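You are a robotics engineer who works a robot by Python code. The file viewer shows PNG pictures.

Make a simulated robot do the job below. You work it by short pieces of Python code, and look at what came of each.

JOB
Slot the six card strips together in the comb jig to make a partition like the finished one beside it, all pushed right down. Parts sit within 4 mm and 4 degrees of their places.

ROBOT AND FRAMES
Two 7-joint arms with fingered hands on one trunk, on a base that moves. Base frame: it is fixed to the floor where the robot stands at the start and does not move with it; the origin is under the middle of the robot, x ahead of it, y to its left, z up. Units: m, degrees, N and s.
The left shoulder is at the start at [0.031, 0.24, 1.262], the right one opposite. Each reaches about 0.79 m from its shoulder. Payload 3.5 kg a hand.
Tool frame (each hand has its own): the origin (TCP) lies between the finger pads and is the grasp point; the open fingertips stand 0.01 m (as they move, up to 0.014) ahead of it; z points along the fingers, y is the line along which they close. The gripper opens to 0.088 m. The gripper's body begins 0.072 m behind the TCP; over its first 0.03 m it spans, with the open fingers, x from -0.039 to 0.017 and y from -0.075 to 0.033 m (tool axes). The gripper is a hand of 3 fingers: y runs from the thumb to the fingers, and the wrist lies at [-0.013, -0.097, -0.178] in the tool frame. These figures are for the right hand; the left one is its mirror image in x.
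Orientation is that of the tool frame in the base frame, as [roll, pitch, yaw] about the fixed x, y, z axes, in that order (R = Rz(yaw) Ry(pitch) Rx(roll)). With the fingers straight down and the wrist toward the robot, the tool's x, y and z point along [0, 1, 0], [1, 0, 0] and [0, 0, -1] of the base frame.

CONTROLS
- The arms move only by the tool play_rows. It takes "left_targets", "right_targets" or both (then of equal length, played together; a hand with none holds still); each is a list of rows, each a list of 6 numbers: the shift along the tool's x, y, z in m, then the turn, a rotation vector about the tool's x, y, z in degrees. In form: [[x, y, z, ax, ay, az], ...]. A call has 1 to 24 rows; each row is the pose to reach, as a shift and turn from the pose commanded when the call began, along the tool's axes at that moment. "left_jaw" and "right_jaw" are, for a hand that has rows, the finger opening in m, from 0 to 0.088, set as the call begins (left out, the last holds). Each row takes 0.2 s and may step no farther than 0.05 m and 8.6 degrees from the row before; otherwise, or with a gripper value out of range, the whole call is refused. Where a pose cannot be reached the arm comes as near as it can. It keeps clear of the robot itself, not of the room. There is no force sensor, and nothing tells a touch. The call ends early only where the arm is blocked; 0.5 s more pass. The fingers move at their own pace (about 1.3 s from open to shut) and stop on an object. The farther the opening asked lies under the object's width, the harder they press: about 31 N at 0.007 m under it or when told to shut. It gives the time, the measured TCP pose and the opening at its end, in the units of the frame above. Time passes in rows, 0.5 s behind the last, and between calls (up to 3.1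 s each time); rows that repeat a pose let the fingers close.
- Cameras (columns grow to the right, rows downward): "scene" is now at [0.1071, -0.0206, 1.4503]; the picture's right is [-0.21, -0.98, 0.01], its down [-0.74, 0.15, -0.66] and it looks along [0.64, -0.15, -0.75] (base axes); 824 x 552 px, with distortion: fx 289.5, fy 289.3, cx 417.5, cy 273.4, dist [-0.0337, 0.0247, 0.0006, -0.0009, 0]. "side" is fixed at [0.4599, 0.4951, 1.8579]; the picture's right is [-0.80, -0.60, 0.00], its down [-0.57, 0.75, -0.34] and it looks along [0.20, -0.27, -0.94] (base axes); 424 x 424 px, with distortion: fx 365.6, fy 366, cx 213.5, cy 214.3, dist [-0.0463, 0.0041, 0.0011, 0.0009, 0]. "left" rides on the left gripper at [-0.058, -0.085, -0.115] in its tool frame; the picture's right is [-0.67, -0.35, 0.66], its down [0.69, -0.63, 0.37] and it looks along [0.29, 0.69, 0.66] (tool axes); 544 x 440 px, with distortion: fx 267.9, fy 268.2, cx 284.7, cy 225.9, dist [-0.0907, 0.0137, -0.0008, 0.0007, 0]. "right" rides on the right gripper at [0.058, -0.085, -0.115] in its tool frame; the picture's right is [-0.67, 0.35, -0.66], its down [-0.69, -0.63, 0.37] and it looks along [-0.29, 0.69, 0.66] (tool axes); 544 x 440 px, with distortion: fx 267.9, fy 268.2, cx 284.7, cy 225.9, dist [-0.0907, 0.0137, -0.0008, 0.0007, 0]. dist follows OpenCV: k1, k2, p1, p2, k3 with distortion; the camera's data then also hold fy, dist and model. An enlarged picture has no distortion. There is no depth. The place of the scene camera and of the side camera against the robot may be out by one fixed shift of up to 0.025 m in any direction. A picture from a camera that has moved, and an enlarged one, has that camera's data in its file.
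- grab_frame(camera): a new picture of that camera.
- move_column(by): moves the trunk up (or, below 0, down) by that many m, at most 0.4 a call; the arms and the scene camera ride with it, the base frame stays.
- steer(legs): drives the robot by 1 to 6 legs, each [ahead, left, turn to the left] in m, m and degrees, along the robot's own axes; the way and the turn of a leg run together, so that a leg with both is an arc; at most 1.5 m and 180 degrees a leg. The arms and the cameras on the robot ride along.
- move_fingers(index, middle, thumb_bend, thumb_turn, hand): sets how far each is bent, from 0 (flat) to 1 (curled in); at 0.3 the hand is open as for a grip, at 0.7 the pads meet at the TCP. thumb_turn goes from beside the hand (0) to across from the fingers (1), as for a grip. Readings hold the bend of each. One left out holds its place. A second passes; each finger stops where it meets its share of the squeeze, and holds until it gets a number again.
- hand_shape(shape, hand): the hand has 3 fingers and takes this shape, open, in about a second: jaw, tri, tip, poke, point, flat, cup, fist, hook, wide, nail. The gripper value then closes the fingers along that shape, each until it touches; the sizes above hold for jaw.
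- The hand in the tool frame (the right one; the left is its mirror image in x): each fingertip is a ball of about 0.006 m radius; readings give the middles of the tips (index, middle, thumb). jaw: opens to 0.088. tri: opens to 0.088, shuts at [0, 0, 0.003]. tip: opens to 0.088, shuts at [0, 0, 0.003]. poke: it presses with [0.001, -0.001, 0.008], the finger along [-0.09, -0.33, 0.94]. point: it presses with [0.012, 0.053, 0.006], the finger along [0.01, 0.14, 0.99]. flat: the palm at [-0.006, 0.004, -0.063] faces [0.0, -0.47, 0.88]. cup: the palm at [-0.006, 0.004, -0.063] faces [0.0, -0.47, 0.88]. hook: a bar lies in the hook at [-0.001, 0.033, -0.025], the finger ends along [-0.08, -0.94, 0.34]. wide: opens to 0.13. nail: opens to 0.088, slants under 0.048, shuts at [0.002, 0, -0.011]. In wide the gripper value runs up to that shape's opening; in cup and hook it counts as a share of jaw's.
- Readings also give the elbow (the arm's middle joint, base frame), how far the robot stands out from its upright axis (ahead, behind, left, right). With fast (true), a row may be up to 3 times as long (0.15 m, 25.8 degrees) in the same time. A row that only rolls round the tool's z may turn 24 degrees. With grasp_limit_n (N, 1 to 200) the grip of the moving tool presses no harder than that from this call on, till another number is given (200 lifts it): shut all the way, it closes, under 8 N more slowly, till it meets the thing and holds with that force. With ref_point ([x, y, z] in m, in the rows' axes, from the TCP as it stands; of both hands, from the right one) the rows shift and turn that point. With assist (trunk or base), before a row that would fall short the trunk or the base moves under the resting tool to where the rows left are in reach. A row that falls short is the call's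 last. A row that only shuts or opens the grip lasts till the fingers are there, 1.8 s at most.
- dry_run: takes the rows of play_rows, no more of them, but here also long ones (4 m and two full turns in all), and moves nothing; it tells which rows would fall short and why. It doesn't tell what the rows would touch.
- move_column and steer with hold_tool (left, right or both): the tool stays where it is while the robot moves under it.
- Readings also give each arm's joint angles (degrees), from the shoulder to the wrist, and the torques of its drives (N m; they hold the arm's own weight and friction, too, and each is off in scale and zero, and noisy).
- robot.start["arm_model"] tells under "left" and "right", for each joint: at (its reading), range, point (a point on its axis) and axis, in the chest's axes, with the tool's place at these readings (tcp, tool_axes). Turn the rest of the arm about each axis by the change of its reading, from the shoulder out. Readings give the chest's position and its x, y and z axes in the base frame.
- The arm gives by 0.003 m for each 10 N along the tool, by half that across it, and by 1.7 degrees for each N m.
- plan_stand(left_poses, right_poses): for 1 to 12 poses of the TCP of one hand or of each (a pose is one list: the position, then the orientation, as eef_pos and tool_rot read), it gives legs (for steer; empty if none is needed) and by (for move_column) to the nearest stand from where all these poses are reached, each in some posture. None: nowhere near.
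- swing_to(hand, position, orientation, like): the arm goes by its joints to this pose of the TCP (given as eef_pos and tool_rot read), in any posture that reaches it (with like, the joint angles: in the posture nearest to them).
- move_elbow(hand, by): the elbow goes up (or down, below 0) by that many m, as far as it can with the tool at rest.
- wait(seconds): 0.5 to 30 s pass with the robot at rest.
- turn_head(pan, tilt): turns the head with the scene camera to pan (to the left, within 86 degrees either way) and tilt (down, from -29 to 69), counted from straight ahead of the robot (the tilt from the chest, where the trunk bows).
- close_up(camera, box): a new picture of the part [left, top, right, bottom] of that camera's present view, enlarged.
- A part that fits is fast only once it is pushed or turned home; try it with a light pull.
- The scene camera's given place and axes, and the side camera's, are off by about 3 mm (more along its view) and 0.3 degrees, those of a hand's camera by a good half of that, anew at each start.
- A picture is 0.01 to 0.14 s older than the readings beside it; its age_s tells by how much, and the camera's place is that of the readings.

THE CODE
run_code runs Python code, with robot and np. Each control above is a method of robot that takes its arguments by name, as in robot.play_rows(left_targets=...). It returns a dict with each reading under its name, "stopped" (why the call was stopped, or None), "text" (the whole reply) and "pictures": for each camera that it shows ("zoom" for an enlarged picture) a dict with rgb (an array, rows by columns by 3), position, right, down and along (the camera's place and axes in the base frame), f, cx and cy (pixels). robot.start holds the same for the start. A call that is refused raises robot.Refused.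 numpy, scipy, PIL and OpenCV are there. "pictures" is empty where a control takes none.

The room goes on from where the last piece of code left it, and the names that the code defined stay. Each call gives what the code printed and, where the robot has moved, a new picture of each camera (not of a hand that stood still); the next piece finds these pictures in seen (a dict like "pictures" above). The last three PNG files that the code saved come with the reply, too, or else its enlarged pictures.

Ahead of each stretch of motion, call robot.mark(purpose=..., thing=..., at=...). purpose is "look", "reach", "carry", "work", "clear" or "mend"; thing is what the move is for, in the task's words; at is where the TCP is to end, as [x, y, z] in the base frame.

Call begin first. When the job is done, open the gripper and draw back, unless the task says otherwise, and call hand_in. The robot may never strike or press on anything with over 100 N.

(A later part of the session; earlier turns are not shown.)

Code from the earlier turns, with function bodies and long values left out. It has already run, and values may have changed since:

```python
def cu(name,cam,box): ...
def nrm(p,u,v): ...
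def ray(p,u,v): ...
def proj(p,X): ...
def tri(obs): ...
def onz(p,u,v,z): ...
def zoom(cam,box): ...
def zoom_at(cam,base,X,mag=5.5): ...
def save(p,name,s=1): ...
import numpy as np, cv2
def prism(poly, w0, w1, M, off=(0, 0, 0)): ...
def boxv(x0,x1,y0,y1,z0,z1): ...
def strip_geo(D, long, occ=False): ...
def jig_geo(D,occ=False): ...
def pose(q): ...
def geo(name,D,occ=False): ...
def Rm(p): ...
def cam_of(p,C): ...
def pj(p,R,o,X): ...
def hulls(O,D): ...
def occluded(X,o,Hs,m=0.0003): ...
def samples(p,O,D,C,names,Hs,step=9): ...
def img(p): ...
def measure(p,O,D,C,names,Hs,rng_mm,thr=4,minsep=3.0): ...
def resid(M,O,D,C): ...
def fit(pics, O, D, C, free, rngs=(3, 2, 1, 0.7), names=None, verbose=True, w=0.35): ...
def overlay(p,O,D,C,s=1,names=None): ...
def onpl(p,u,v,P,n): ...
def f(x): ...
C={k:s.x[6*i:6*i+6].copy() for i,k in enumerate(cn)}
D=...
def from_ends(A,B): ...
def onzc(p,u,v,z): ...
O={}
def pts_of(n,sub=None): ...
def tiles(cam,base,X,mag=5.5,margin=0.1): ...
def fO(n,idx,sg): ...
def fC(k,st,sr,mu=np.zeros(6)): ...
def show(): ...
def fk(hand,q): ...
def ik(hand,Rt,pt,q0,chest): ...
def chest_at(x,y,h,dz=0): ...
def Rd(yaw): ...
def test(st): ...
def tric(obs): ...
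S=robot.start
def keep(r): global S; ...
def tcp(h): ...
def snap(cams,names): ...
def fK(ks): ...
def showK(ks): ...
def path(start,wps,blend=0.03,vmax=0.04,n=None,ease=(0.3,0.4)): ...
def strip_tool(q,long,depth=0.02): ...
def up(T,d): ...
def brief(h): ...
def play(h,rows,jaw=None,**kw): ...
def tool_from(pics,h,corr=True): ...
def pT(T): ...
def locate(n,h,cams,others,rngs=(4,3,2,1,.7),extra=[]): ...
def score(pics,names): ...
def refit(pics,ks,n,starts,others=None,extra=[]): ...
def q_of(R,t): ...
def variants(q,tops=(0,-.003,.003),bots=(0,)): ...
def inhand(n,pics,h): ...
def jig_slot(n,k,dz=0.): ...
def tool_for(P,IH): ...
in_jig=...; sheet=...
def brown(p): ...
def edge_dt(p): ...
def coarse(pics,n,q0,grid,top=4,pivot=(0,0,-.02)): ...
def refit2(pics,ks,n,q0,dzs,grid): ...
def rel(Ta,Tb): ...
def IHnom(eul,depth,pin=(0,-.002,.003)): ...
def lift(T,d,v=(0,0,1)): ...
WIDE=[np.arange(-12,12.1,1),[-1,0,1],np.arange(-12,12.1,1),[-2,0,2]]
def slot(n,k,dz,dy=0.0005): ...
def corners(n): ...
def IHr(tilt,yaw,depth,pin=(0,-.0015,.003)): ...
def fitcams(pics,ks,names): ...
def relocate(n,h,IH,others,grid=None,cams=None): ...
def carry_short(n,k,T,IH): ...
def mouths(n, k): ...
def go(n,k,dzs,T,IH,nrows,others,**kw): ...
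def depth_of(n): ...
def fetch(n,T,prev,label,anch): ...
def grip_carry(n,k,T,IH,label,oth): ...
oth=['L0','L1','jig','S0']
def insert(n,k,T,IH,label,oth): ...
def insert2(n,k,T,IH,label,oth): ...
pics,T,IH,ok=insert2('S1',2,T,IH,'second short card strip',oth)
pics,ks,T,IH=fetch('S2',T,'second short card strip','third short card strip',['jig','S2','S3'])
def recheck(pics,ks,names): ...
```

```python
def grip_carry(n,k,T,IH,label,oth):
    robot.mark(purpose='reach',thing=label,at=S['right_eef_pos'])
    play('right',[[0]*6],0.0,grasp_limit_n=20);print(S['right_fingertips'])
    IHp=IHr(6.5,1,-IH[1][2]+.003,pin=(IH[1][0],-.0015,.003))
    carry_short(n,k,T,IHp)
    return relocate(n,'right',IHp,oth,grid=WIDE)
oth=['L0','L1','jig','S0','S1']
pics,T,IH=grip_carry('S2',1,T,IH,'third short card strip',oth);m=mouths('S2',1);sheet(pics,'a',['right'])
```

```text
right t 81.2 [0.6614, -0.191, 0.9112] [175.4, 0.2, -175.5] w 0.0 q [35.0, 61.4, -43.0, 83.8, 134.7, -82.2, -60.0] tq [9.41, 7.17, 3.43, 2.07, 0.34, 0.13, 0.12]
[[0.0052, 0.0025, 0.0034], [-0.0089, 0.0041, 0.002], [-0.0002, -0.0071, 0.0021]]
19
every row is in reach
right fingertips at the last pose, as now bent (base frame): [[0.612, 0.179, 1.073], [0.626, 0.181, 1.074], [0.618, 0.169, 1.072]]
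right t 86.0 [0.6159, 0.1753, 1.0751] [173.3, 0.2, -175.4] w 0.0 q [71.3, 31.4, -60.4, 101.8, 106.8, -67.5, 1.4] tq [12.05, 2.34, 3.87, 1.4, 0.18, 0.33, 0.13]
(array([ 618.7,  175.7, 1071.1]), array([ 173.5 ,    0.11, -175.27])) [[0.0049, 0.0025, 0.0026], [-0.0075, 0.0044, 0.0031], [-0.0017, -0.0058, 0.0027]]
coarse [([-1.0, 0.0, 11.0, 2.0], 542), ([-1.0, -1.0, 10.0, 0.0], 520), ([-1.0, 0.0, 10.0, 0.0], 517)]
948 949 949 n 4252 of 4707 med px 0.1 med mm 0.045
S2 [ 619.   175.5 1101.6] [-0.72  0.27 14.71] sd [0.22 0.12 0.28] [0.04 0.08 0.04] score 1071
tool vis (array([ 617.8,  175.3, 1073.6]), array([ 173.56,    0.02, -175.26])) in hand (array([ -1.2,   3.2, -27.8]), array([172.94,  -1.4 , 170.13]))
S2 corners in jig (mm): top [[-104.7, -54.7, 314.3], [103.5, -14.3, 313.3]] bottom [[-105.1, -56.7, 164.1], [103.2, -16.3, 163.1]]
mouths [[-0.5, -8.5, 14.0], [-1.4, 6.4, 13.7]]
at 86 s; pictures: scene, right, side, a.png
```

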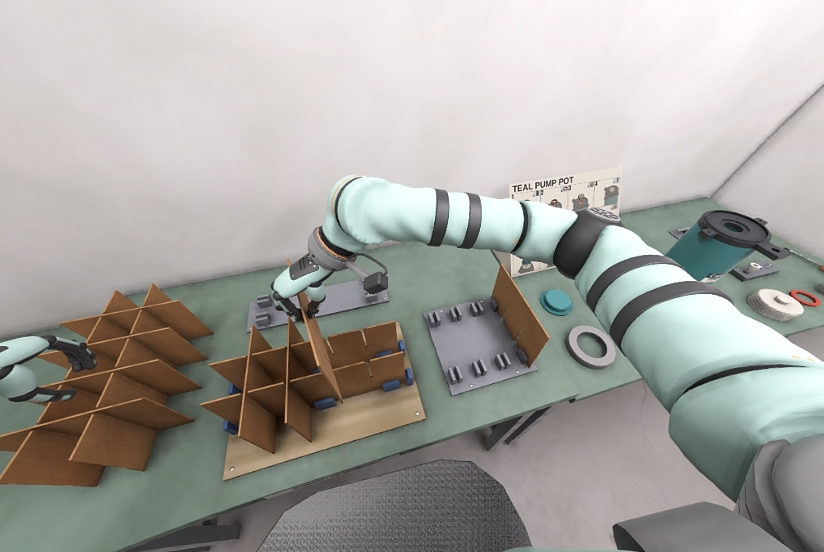

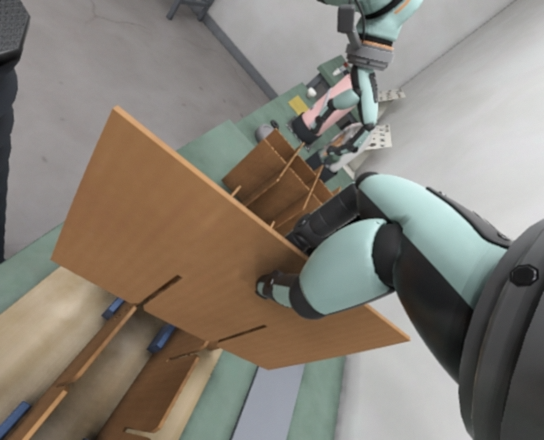

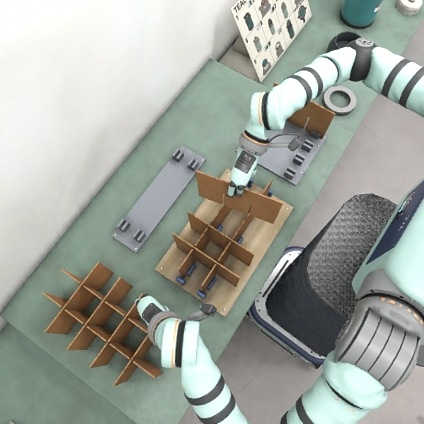

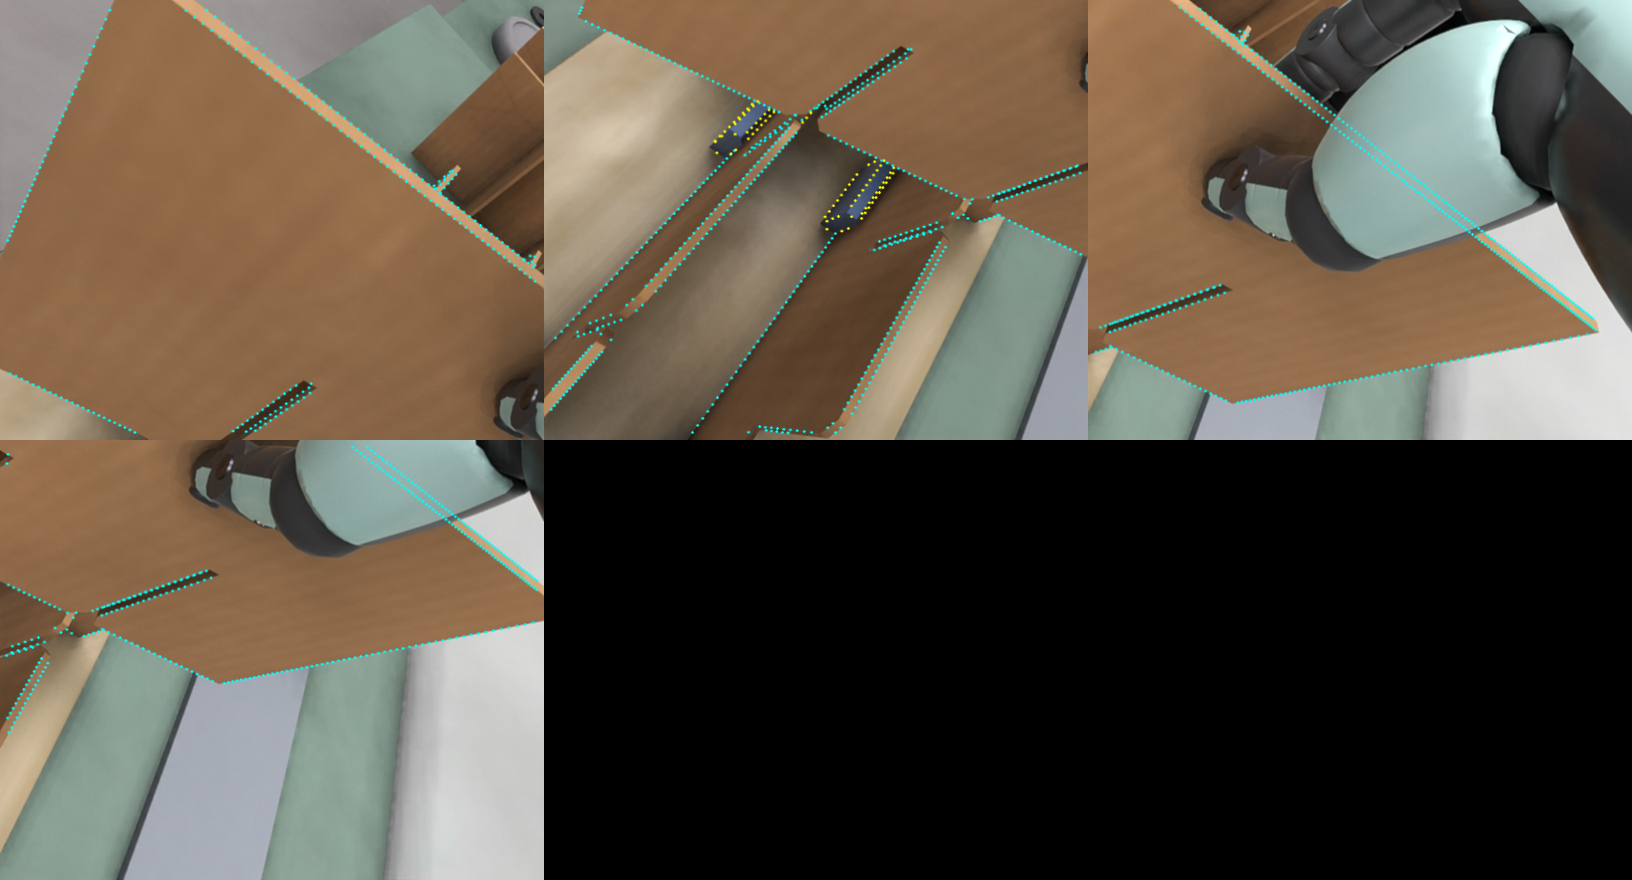

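```python
NARROW=[np.arange(-3,3.1,.75),[-1,0,1],np.arange(-5,5.1,.5),[-1.5,0,1.5]]
def insert(n,k,T,IH,label,oth):
    robot.mark(purpose='carry',thing=label,at=list(map(float,tool_for(slot('S',k,0.13),IH)[1])))
    pics,T,IH=go(n,k,[0.153],T,IH,6,oth);m=mouths(n,k)
    if np.abs(m[:,:2]).max()>3.2: print('NOT ALIGNED');return pics,T,IH,False
    return insert2(n,k,T,IH,label,oth)
pics,T,IH,ok=insert('S2',1,T,IH,'third short card strip',oth);print(ok);sheet(pics,'a',['right'])
```

```text
right t 87.6 [0.616, 0.1754, 1.0644] [172.3, 0.0, 173.8] w 0.0 q [69.7, 32.9, -62.2, 107.2, 93.0, -63.1, 17.0] tq [11.44, 2.67, 4.04, 1.7, 0.08, 0.36, 0.1]
aim (array([ 618.5,  174.8, 1063. ]), array([172.81,   0.17, 173.77])) [[0.0049, 0.0025, 0.0026], [-0.0085, 0.0052, 0.0034], [-0.0005, -0.0072, 0.0017]]
coarse [([0.0, 0.0, -1.0, 0.0], 584), ([-0.75, 0.0, -1.0, 0.0], 557), ([0.0, 0.0, -0.5, 0.0], 554)]
1163 1163 1163 n 4377 of 4880 med px 0.11 med mm 0.044
S2 [ 618.6  174.6 1091.2] [0.35 0.23 2.93] sd [0.19 0.11 0.23] [0.04 0.07 0.04] score 1168
tool vis (array([ 617.6,  175.3, 1063.2]), array([172.6 ,  -0.02, 173.91])) in hand (array([ -1.1,   3.1, -27.8]), array([173.03,  -1.36, 171.08]))
S2 corners in jig (mm): top [[-107.1, -33.9, 303.8], [105.0, -36.9, 302.9]] bottom [[-107.6, -33.0, 153.6], [104.4, -36.0, 152.8]]
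mouths [[-1.8, 0.9, 3.5], [-1.4, 1.0, 3.2]]
right t 89.1 [0.6192, 0.1758, 1.0419] [172.5, 0.4, 174.3] w 0.0 q [67.2, 32.1, -63.3, 105.9, 90.7, -61.6, 14.1] tq [11.13, 2.12, 3.88, 2.02, 0.0, 0.39, 0.16]
aim (array([ 618.7,  174.9, 1040. ]), array([172.91,   0.26, 174.72])) [[0.0053, 0.003, 0.0025], [-0.0076, 0.0042, 0.0025], [0.0006, -0.0069, 0.0032]]
coarse [([-0.75, 0.0, -5.0, 0.0], 532), ([-1.5, 1.0, -5.0, 0.0], 525), ([-0.75, 1.0, -5.0, 0.0], 521)]
1106 1107 1106 n 4354 of 4886 med px 0.12 med mm 0.05
S2 [ 620.2  173.8 1068.6] [ 0.17  0.07 -2.88] sd [0.18 0.1  0.21] [0.04 0.07 0.04] score 1105
tool vis (array([ 619.7,  174.5, 1040.7]), array([172.7 ,   0.49, 174.47])) in hand (array([ -0.8,   2.8, -27.7]), array([172.9 ,  -0.89, 177.44]))
S2 corners in jig (mm): top [[-104.9, -24.1, 280.9], [105.8, -48.6, 280.6]] bottom [[-105.0, -23.7, 130.7], [105.7, -48.1, 130.5]]
mouths [[0.3, 3.1, -19.1], [0.3, -4.0, -19.2]]
NOT IN
False
at 89 s; pictures: scene, right, side, a.png
```

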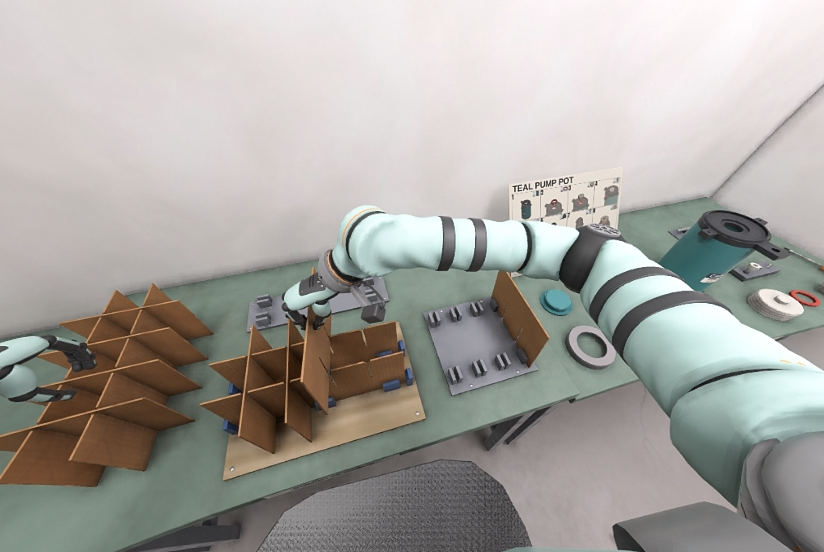

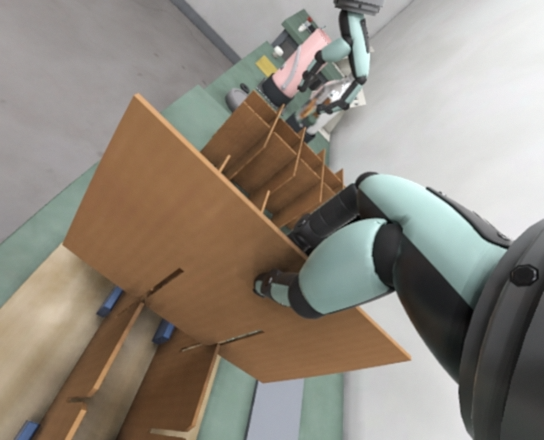

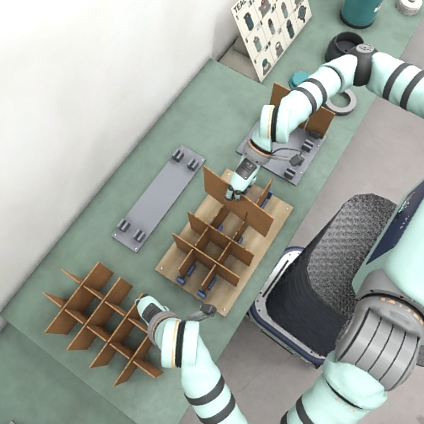

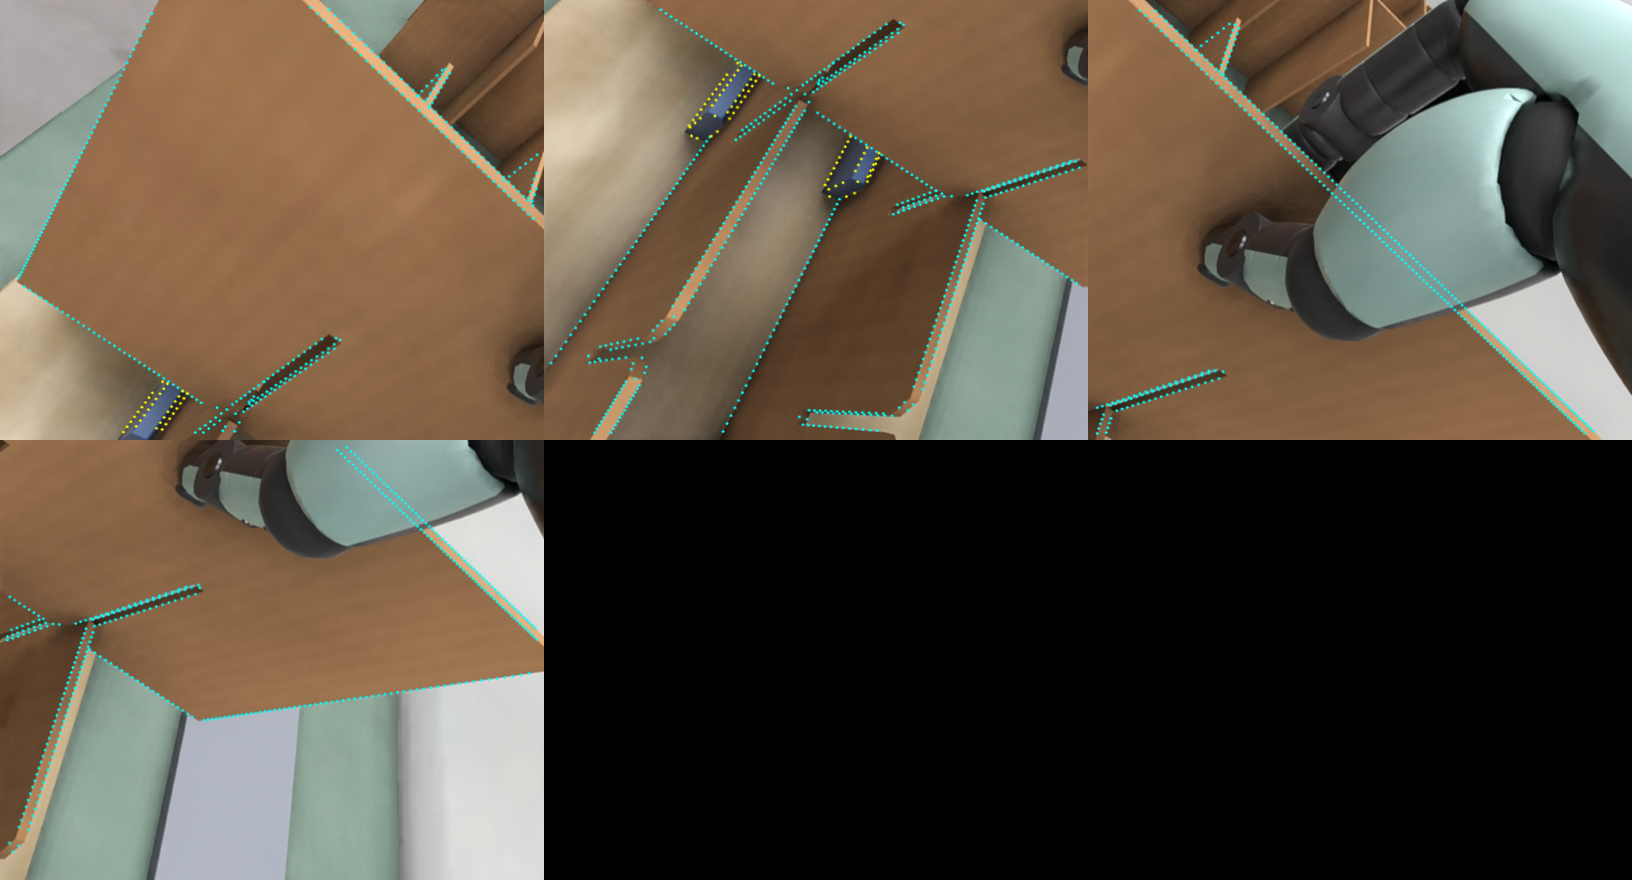

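```python
def finish(n,k,T,IH,label,oth):
    robot.mark(purpose='work',thing=label,at=list(map(float,tool_for(slot('S',k,0),IH)[1])))
    pics,T,IH=go(n,k,[0.110,0.080],T,IH,7,oth);m=mouths(n,k)
    if depth_of(n).mean()>83 or np.abs(m[:,:2]).max()>3.0: print('NOT ALIGNED');return pics,T,IH,False
    pics,T,IH=go(n,k,[0.075,0.060],T,IH,4,oth);m=mouths(n,k)
    if depth_of(n).mean()>63.5: print('STUCK HALF WAY');return pics,T,IH,False
    pics,T,IH=go(n,k,[-0.0015],T,IH,7,oth);m=mouths(n,k)
    return pics,T,IH,depth_of(n).max()<1
pics,T,IH,ok=finish('S2',1,T,IH,'third short card strip',oth);print(ok);sheet(pics,'a',['right'])
```

```text
right t 91.0 [0.6196, 0.1756, 0.992] [172.9, 0.8, -178.8] w 0.0 q [62.3, 29.1, -65.0, 99.4, 93.8, -59.3, -1.9] tq [11.04, 1.53, 3.68, 2.31, 0.08, 0.39, 0.11]
aim (array([619.1, 175. , 990.1]), array([ 172.87,    0.56, -178.91])) [[0.0053, 0.003, 0.0025], [-0.0076, 0.0042, 0.0025], [0.0006, -0.0069, 0.0032]]
coarse [([0.0, 0.0, 0.0, 0.0], 493), ([0.0, 0.0, 0.5, 0.0], 489), ([0.0, -1.0, 0.0, 0.0], 484)]
777 777 777 n 3951 of 4600 med px 0.26 med mm 0.109
S2 [ 619.4  174.4 1017.9] [-0.28 -0.32  3.87] sd [0.17 0.1  0.18] [0.05 0.08 0.05] score 832
tool vis (array([619. , 174.9, 990.1]), array([ 173.06,    0.9 , -178.84])) in hand (array([ -0.8,   2.9, -27.7]), array([172.84,  -0.9 , 177.38]))
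S2 corners in jig (mm): top [[-106.3, -35.9, 229.5], [105.8, -35.4, 230.7]] bottom [[-105.5, -36.6, 79.4], [106.6, -36.1, 80.5]]
mouths [[0.3, -1.6, -70.1], [0.7, -0.3, -69.7]]
right t 92.0 [0.6172, 0.1757, 0.9718] [172.8, 0.2, -178.9] w 0.0 q [60.4, 28.2, -65.7, 97.5, 93.0, -58.1, -4.3] tq [11.17, 1.69, 3.66, 2.72, 0.06, 0.38, 0.18]
aim (array([619.1, 175. , 970.1]), array([ 172.8 ,    0.57, -178.97])) [[0.0053, 0.003, 0.0025], [-0.0076, 0.0042, 0.0025], [0.0006, -0.0069, 0.0032]]
coarse [([0.0, 0.0, 0.0, 0.0], 489), ([-0.75, 0.0, 0.0, 0.0], 484), ([0.0, -1.0, 0.0, 0.0], 473)]
562 561 562 n 3826 of 4508 med px 0.31 med mm 0.137
S2 [620.4 174.6 997.5] [-0.07  0.4   3.81] sd [0.17 0.1  0.21] [0.06 0.08 0.05] score 781
tool vis (array([619.8, 175.1, 969.7]), array([ 172.9 ,   -0.13, -178.73])) in hand (array([ -0.5,   2.9, -27.6]), array([172.82,  -0.59, 177.51]))
S2 corners in jig (mm): top [[-105.3, -35.7, 210.4], [106.8, -35.5, 208.9]] bottom [[-106.4, -35.9, 60.3], [105.7, -35.6, 58.8]]
mouths [[-0.6, -0.9, -90.0], [-0.2, 0.3, -90.5]]
right t 93.7 [0.6197, 0.1769, 0.9108] [172.3, 0.6, -178.9] w 0.0 q [54.4, 24.9, -67.5, 91.0, 89.1, -53.1, -13.0] tq [10.26, 1.45, 2.46, 2.91, 0.05, 0.08, 0.16]
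aim (array([619.3, 174.9, 908.7]), array([ 172.81,    0.27, -178.8 ])) [[0.0053, 0.003, 0.0025], [-0.0104, 0.004, 0.0026], [0.0001, -0.0068, 0.0019]]
coarse [([-0.75, 0.0, 0.0, 0.0], 458), ([-0.75, 1.0, 0.0, 0.0], 446), ([-0.75, 0.0, -0.5, 0.0], 437)]
678 678 678 n 4180 of 5076 med px 0.25 med mm 0.096
S2 [620.4 175.1 937.7] [-0.3   0.26  3.4 ] sd [0.14 0.09 0.1 ] [0.06 0.07 0.05] score 835
tool vis (array([619.3, 175.7, 909.5]), array([ 172.69,    0.37, -178.88])) in hand (array([ -1.2,   2.9, -28. ]), array([172.41,  -0.92, 177.81]))
S2 corners in jig (mm): top [[-105.2, -34.4, 150.4], [106.9, -35.7, 149.4]] bottom [[-105.9, -35.2, 0.2], [106.2, -36.4, -0.8]]
mouths [[-0.1, -0.7, -149.9], [0.3, 0.0, -150.2]]
True
at 94 s; pictures: scene, right, side, a.png
```

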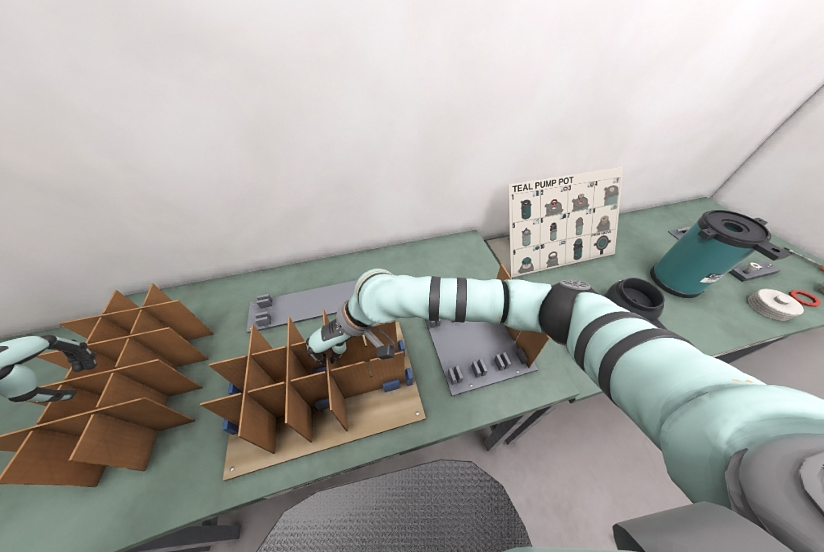

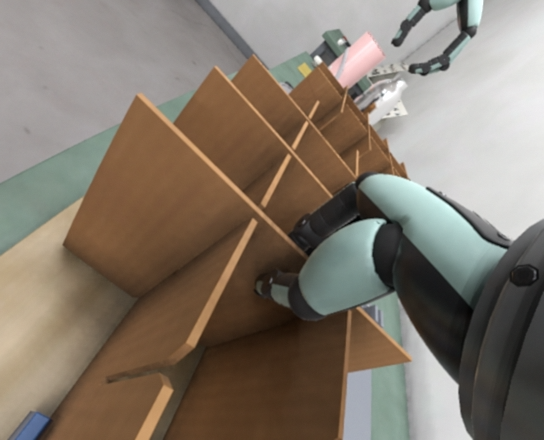

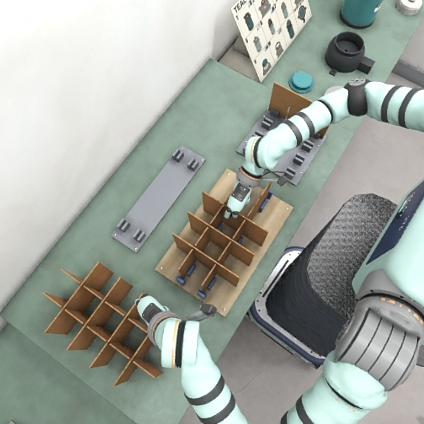

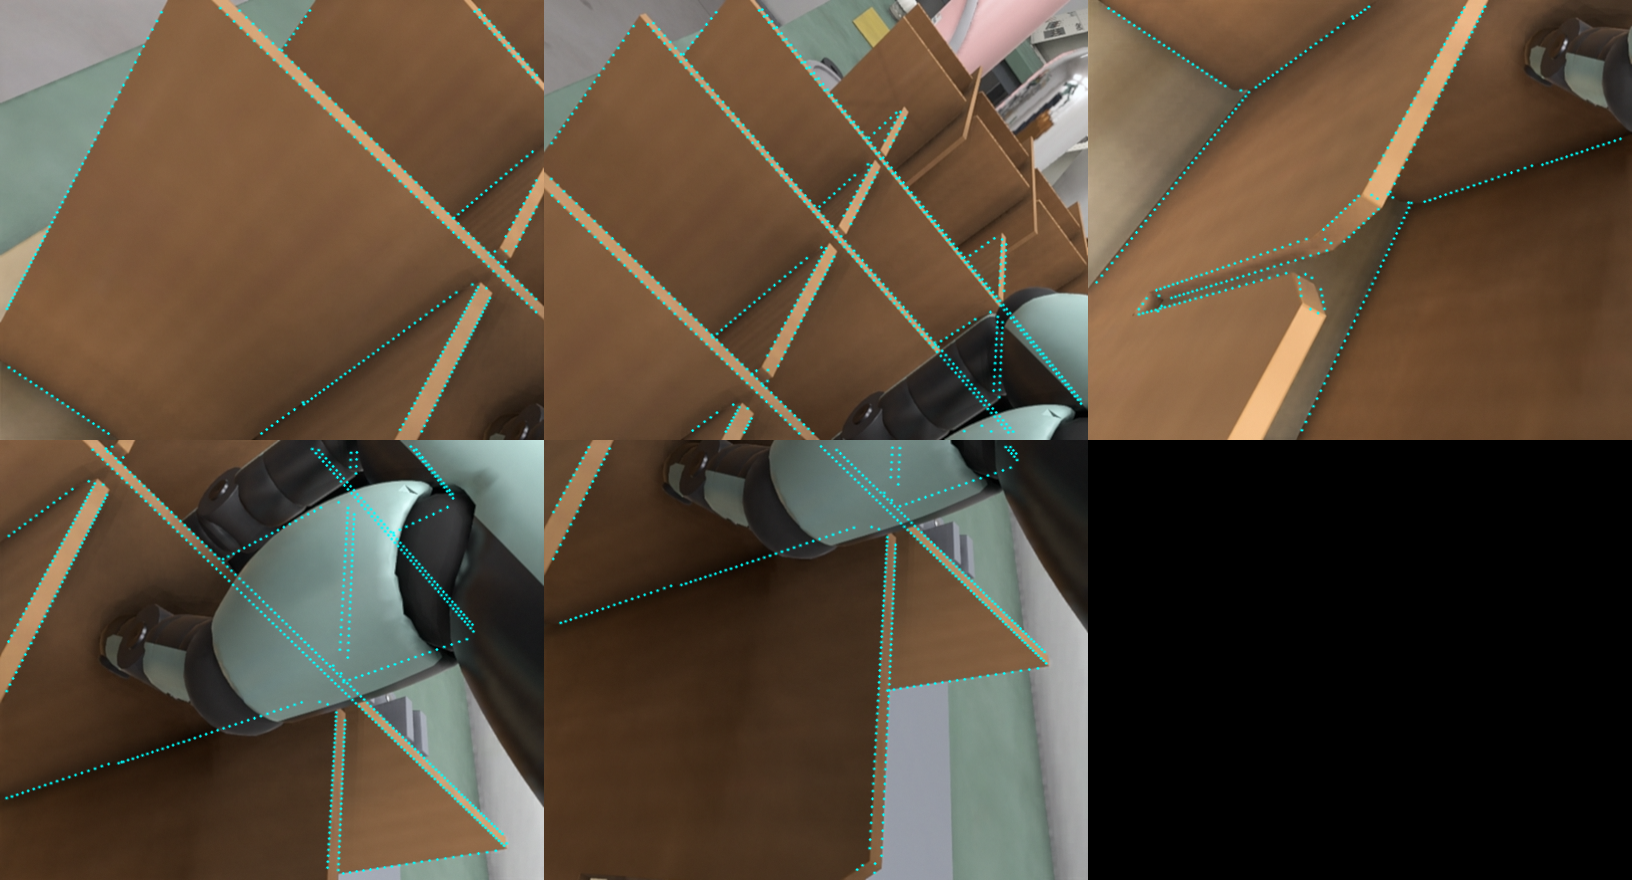

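```python
IHs=IHr(6.5,0,0.029)
pics,ks,T,IH=fetch('S3',T,'third short card strip','last short card strip',['jig','S3'])
recheck([p for p in pics if p['cam']!='right'],ks,['L0','L1','S0','S1','S2']);sheet(pics,'a',['right'])
```

```text
17
every row is in reach
right fingertips at the last pose, as now bent (base frame): [[0.66, -0.25, 0.908], [0.675, -0.248, 0.908], [0.666, -0.26, 0.908]]
right t 95.4 [0.6202, 0.1765, 0.9094] [172.3, 0.6, -178.9] w 0.025 q [54.3, 24.9, -67.5, 90.9, 89.0, -53.2, -13.0] tq [10.87, 1.3, 3.31, 2.98, 0.14, 0.36, 0.14]
right t 99.8 [0.6652, -0.2524, 0.9102] [174.9, 0.3, -176.7] w 0.0236 q [35.5, 64.8, -44.8, 74.4, 143.4, -86.1, -69.3] tq [9.61, 8.2, 3.44, 1.72, 0.37, 0.16, 0.16]
(array([ 667.5, -253.1,  912. ]), array([ 175.33,    0.  , -176.28]))
scene39 [ 0.28  0.35 -0.35] [ 0.01 -0.02 -0.  ]
side39 [ 0.02 -0.    0.01] [ 0. -0.  0.]
right39 [ 2.61  0.38 -1.49] [-0.05 -0.01  0.06]
tool vis (array([ 666.9, -254.1,  908.4]), array([ 175.07,    0.28, -176.65])) in hand (array([ -0.8,   3.1, -29.2]), array([173.24,  -0.31, 179.65]))
(array([  0. ,   1.8, -25.8]), array([173.5,   0. , 180. ]))
coarse [([-0.5, 0.0, -1.0, 0.0], 275)]
coarse [([-0.5, 0.0, -1.0, 0.0], 348)]
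coarse [([0.0, 0.0, 0.0, 0.0], 383)]
n 3163 of 3243 med px 0.07 med mm 0.031
L0 corners in jig (mm): top [[-35.4, -177.2, 149.8], [-35.9, 179.1, 149.7]] bottom [[-35.4, -177.3, -0.3], [-35.9, 179.0, -0.5]]
L1 corners in jig (mm): top [[36.2, -177.7, 149.8], [36.3, 178.6, 149.8]] bottom [[36.5, -177.7, -0.4], [36.5, 178.6, -0.4]]
S0 corners in jig (mm): top [[-106.0, 110.3, 150.0], [106.1, 107.6, 150.1]] bottom [[-105.9, 109.2, -0.2], [106.2, 106.5, -0.0]]
S1 corners in jig (mm): top [[-105.9, 38.2, 150.1], [106.2, 35.8, 150.1]] bottom [[-105.9, 36.8, -0.1], [106.2, 34.4, -0.1]]
S2 corners in jig (mm): top [[-105.5, -35.2, 150.0], [106.6, -36.4, 150.1]] bottom [[-105.4, -35.3, -0.1], [106.7, -36.6, -0.0]]
at 100 s; pictures: scene, right, side, a.png
```

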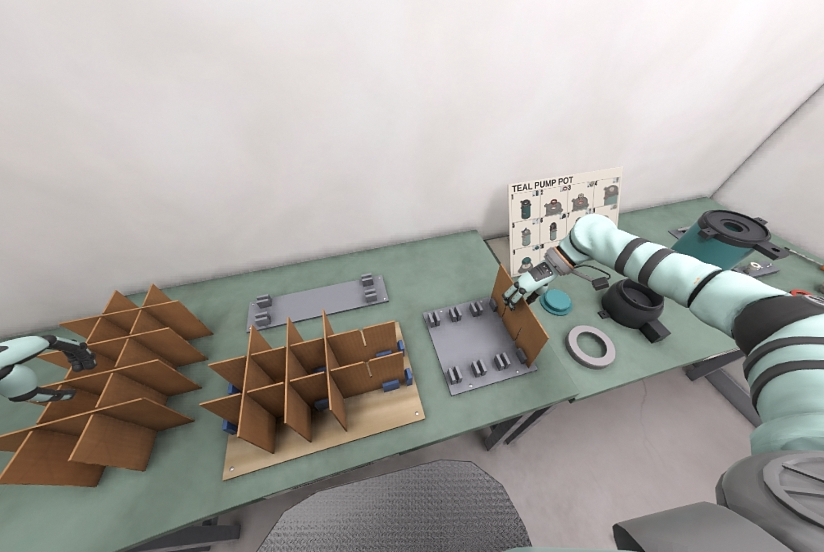

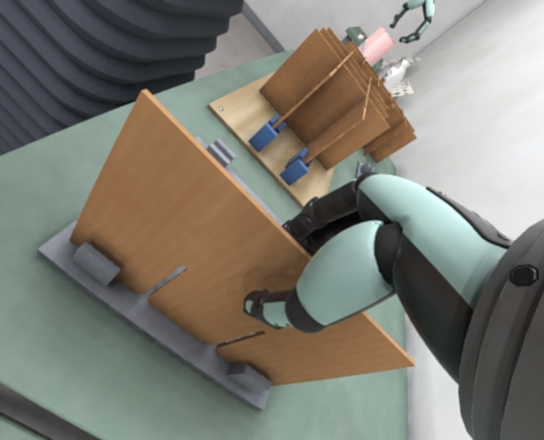

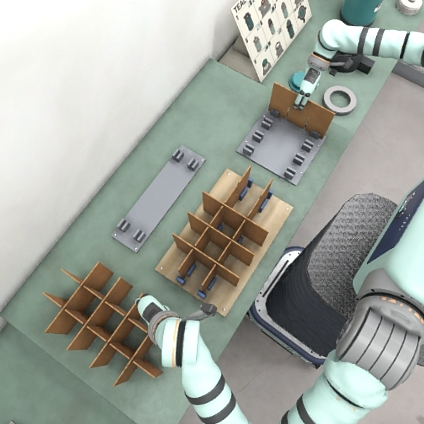

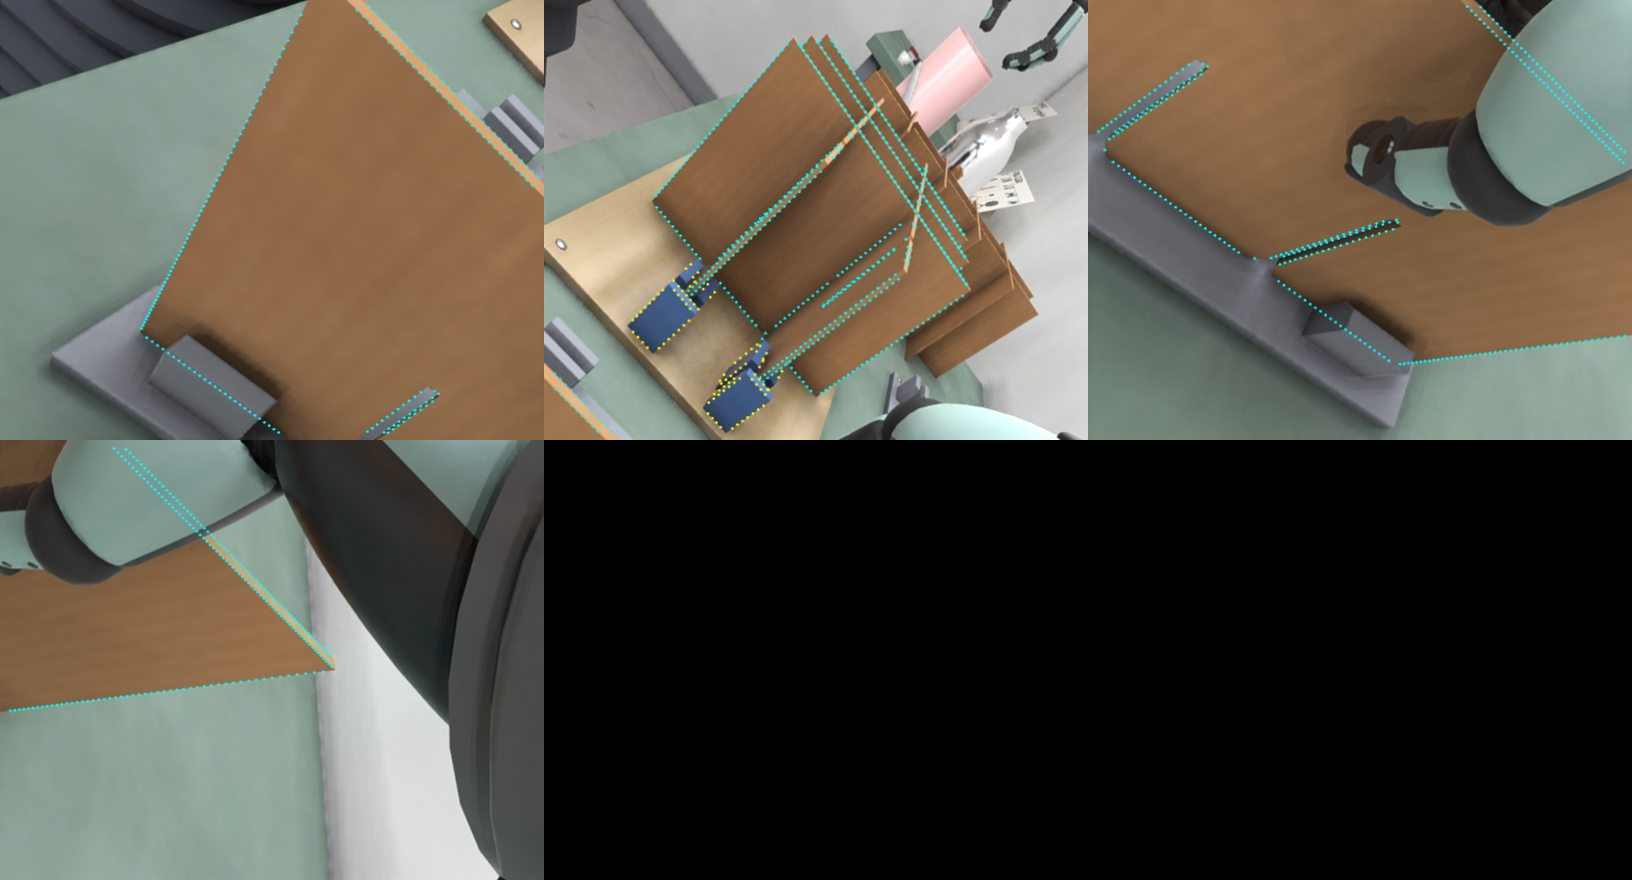

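```python
DY=0.0006
oth=['L0','L1','jig','S1','S2']
WIDE=[np.arange(-8,8.1,1),[-1,0,1],np.arange(-16,16.1,1),[-2,0,2]]
pics,T,IH=grip_carry('S3',0,T,IH,'last short card strip',oth);m=mouths('S3',0);sheet(pics,'a',['right'])
```

```text
right t 101.1 [0.6652, -0.2525, 0.9105] [174.9, 0.3, -176.7] w 0.0 q [35.5, 64.8, -44.8, 74.4, 143.4, -86.1, -69.3] tq [8.84, 7.53, 3.33, 1.43, 0.32, 0.2, 0.1]
[[0.0053, 0.0062, 0.0026], [-0.0092, 0.0059, 0.0036], [0.0001, -0.005, 0.0025]]
18
every row is in reach
right fingertips at the last pose, as now bent (base frame): [[0.615, 0.111, 1.068], [0.629, 0.112, 1.068], [0.621, 0.1, 1.067]]
right t 105.8 [0.6205, 0.1056, 1.0708] [173.5, 0.0, -175.3] w 0.0 q [68.1, 43.7, -59.9, 108.6, 113.2, -66.0, -5.8] tq [11.06, 3.38, 3.94, 1.67, 0.12, 0.39, 0.1]
(array([ 623.4,  103.8, 1068.9]), array([ 173.5 ,    0.11, -175.27])) [[0.0053, 0.0062, 0.0026], [-0.008, 0.0056, 0.0028], [0.0013, -0.0044, 0.0021]]
coarse [([0.0, 0.0, 2.0, 2.0], 454), ([0.0, 0.0, 0.0, 2.0], 454), ([0.0, 1.0, 0.0, 2.0], 452)]
351 778 779 n 4352 of 4784 med px 0.08 med mm 0.036
S3 [ 621.7  107.4 1099. ] [-0.24  0.49  4.56] sd [0.24 0.12 0.27] [0.05 0.08 0.05] score 818
tool vis (array([ 621.4,  105.3, 1069.2]), array([ 173.73,   -0.03, -175.2 ])) in hand (array([ -0.4,   5.3, -29.4]), array([ 173.49,   -0.44, -179.72]))
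S3 corners in jig (mm): top [[-108.4, -104.2, 312.1], [103.7, -101.2, 310.3]] bottom [[-109.6, -104.9, 162.0], [102.4, -101.9, 160.2]]
mouths [[-4.1, 3.1, 11.6], [-3.8, 4.7, 11.0]]
at 106 s; pictures: scene, right, side, a.png
```

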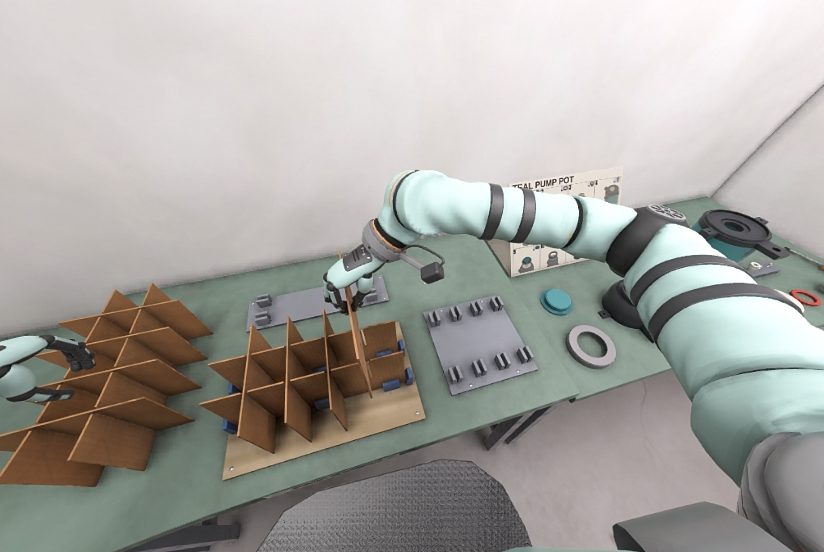

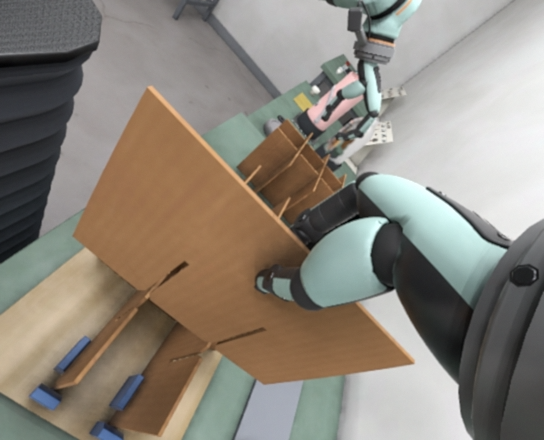

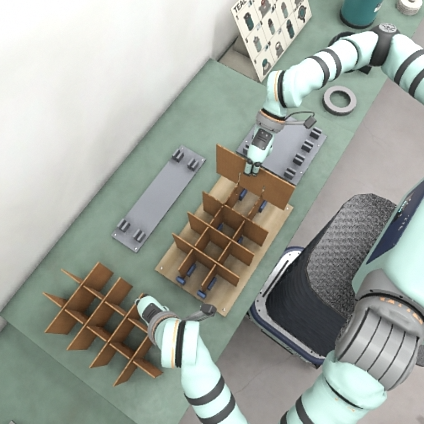

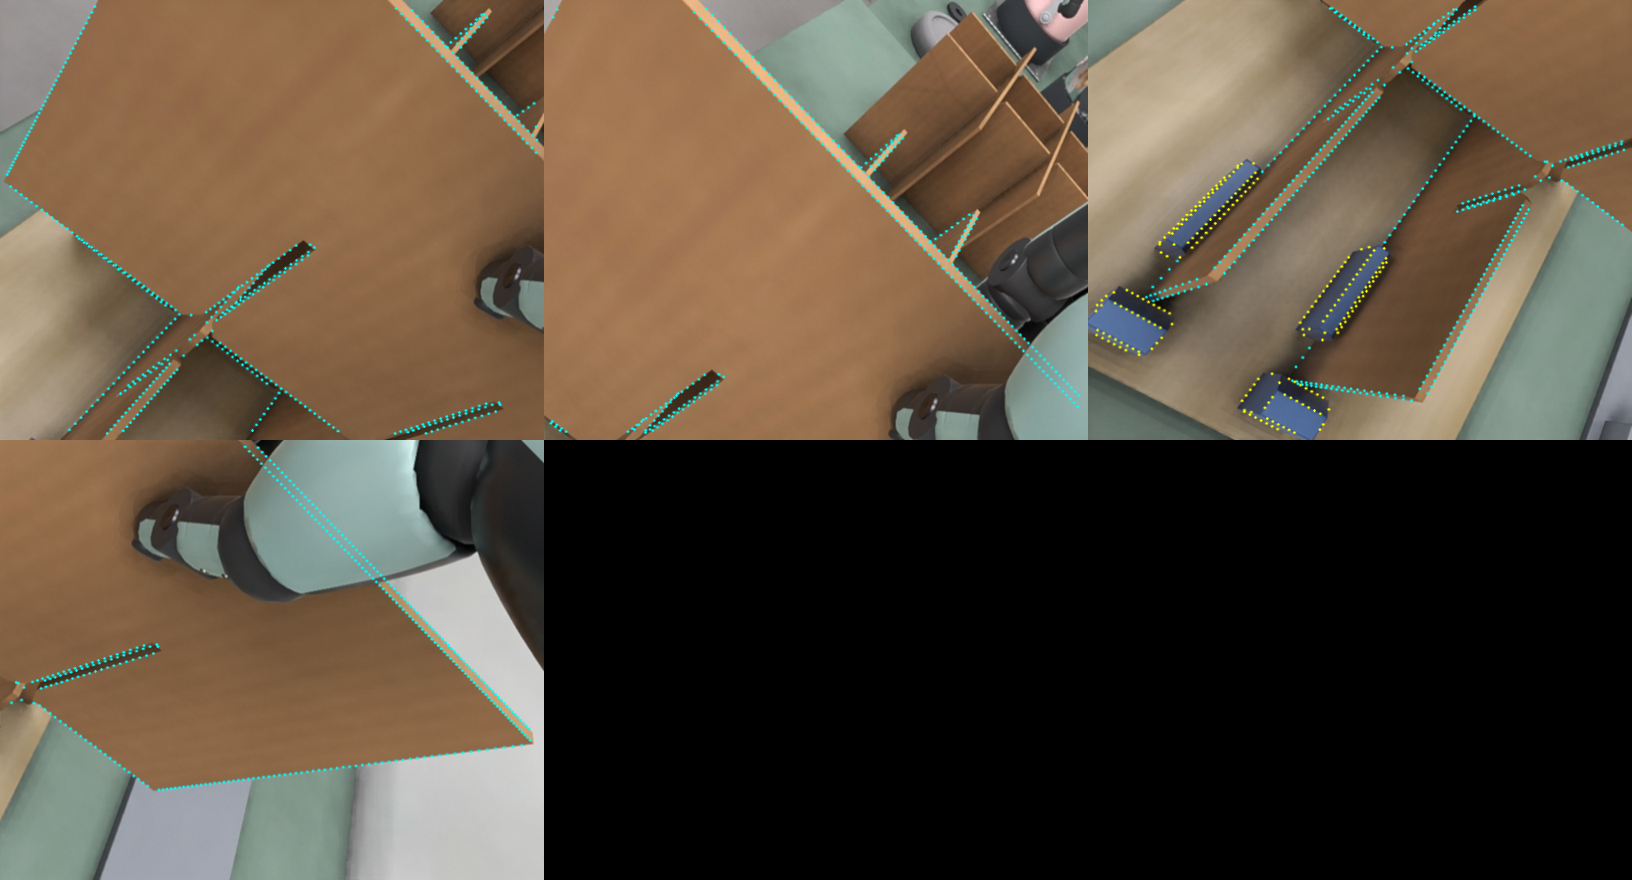

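```python
label='last short card strip'
robot.mark(purpose='carry',thing=label,at=list(map(float,tool_for(slot('S',0,0.13),IH)[1])))
pics,T,IH=go('S3',0,[0.153,0.130],T,IH,8,oth);m=mouths('S3',0);ok=False
if depth_of('S3').mean()<133 and np.abs(m[:,:2]).max()<2.5:
    robot.mark(purpose='work',thing=label,at=list(map(float,tool_for(slot('S',0,0),IH)[1])))
    pics,T,IH=go('S3',0,[0.10,0.062],T,IH,8,oth);m=mouths('S3',0)
    if depth_of('S3').mean()<65.5:
        pics,T,IH=go('S3',0,[-0.0015],T,IH,7,oth);m=mouths('S3',0);ok=depth_of('S3').max()<1
print(ok);sheet(pics,'a',['right'])
```

```text
right t 107.6 [0.6229, 0.0997, 1.0395] [173.2, 0.5, -175.8] w 0.0 q [64.1, 43.2, -60.7, 107.7, 109.4, -63.9, -8.8] tq [11.28, 2.68, 3.82, 1.77, 0.13, 0.35, 0.13]
aim (array([ 624.3,  100.9, 1038.1]), array([ 173.49,    0.47, -176.03])) [[0.0061, 0.0053, 0.0029], [-0.01, 0.0054, 0.0032], [0.0013, -0.0044, 0.0021]]
coarse [([0.0, 0.0, -0.5, 0.0], 518), ([0.75, 0.0, -0.5, 0.0], 517), ([0.0, 0.0, -1.0, 0.0], 509)]
655 655 655 n 4419 of 4873 med px 0.14 med mm 0.06
S3 [ 624.5  101.6 1068.4] [0.34 0.37 3.43] sd [0.24 0.11 0.28] [0.05 0.08 0.05] score 817
tool vis (array([ 624.3,  100.2, 1038.3]), array([ 173.5 ,    0.38, -175.66])) in hand (array([ -0.4,   4.8, -29.8]), array([ 173.83,   -0.64, -179.01]))
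S3 corners in jig (mm): top [[-106.0, -108.1, 281.3], [106.1, -109.2, 279.9]] bottom [[-107.0, -107.2, 131.1], [105.1, -108.3, 129.8]]
mouths [[-1.4, -0.5, -19.1], [-1.2, -0.4, -19.6]]
right t 109.5 [0.6247, 0.1015, 0.9711] [173.5, 0.9, -175.8] w 0.0 q [57.1, 39.5, -63.2, 102.9, 102.5, -59.9, -15.7] tq [11.07, 2.58, 3.63, 2.64, 0.11, 0.38, 0.17]
aim (array([624.4, 101.3, 969.9]), array([ 173.84,    0.74, -175.34])) [[0.0061, 0.0053, 0.0029], [-0.01, 0.0054, 0.0032], [0.0013, -0.0044, 0.0021]]
coarse [([0.75, 0.0, 0.5, 0.0], 457), ([0.0, 0.0, 0.5, 0.0], 450), ([0.0, 0.0, 0.0, 0.0], 441)]
502 502 502 n 4405 of 4949 med px 0.25 med mm 0.102
S3 [624.7 102.5 998.8] [ 0.21 -0.37  3.76] sd [0.2  0.11 0.19] [0.06 0.08 0.06] score 549
tool vis (array([624.6, 101.4, 968.5]), array([ 173.84,    1.11, -175.64])) in hand (array([ -0.7,   4.4, -30. ]), array([ 174.04,   -0.67, -179.33]))
S3 corners in jig (mm): top [[-105.7, -107.8, 210.3], [106.4, -107.7, 211.7]] bottom [[-104.8, -107.2, 60.2], [107.3, -107.2, 61.6]]
mouths [[0.8, -0.2, -89.2], [1.0, 0.3, -88.7]]
right t 111.2 [0.6227, 0.1027, 0.9093] [173.8, 0.6, -175.7] w 0.0 q [51.5, 35.5, -65.2, 96.2, 98.8, -56.7, -23.1] tq [10.42, 2.72, 2.96, 2.91, 0.1, 0.19, 0.17]
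aim (array([624.1, 101.6, 906.2]), array([ 174.05,    0.74, -175.66])) [[0.0061, 0.0053, 0.0029], [-0.01, 0.0054, 0.0032], [0.0013, -0.0044, 0.0021]]
coarse [([0.75, 0.0, -0.5, 0.0], 462), ([0.75, 0.0, 0.0, 0.0], 455), ([0.0, 0.0, -0.5, 0.0], 453)]
752 752 752 n 5096 of 5903 med px 0.14 med mm 0.053
S3 [624.1 103.3 937.8] [ 0.04 -0.04  3.5 ] sd [0.17 0.09 0.1 ] [0.06 0.07 0.06] score 754
tool vis (array([624.2, 101.8, 907.8]), array([ 174.07,    0.41, -175.5 ])) in hand (array([ -0.2,   4.6, -29.7]), array([ 174.1 ,   -0.26, -178.97]))
S3 corners in jig (mm): top [[-106.2, -106.5, 149.9], [105.9, -107.4, 150.1]] bottom [[-106.1, -106.4, -0.2], [106.0, -107.3, -0.1]]
mouths [[-0.6, 0.4, -150.0], [-0.3, 0.5, -149.9]]
True
at 111 s; pictures: scene, right, side, a.png
```

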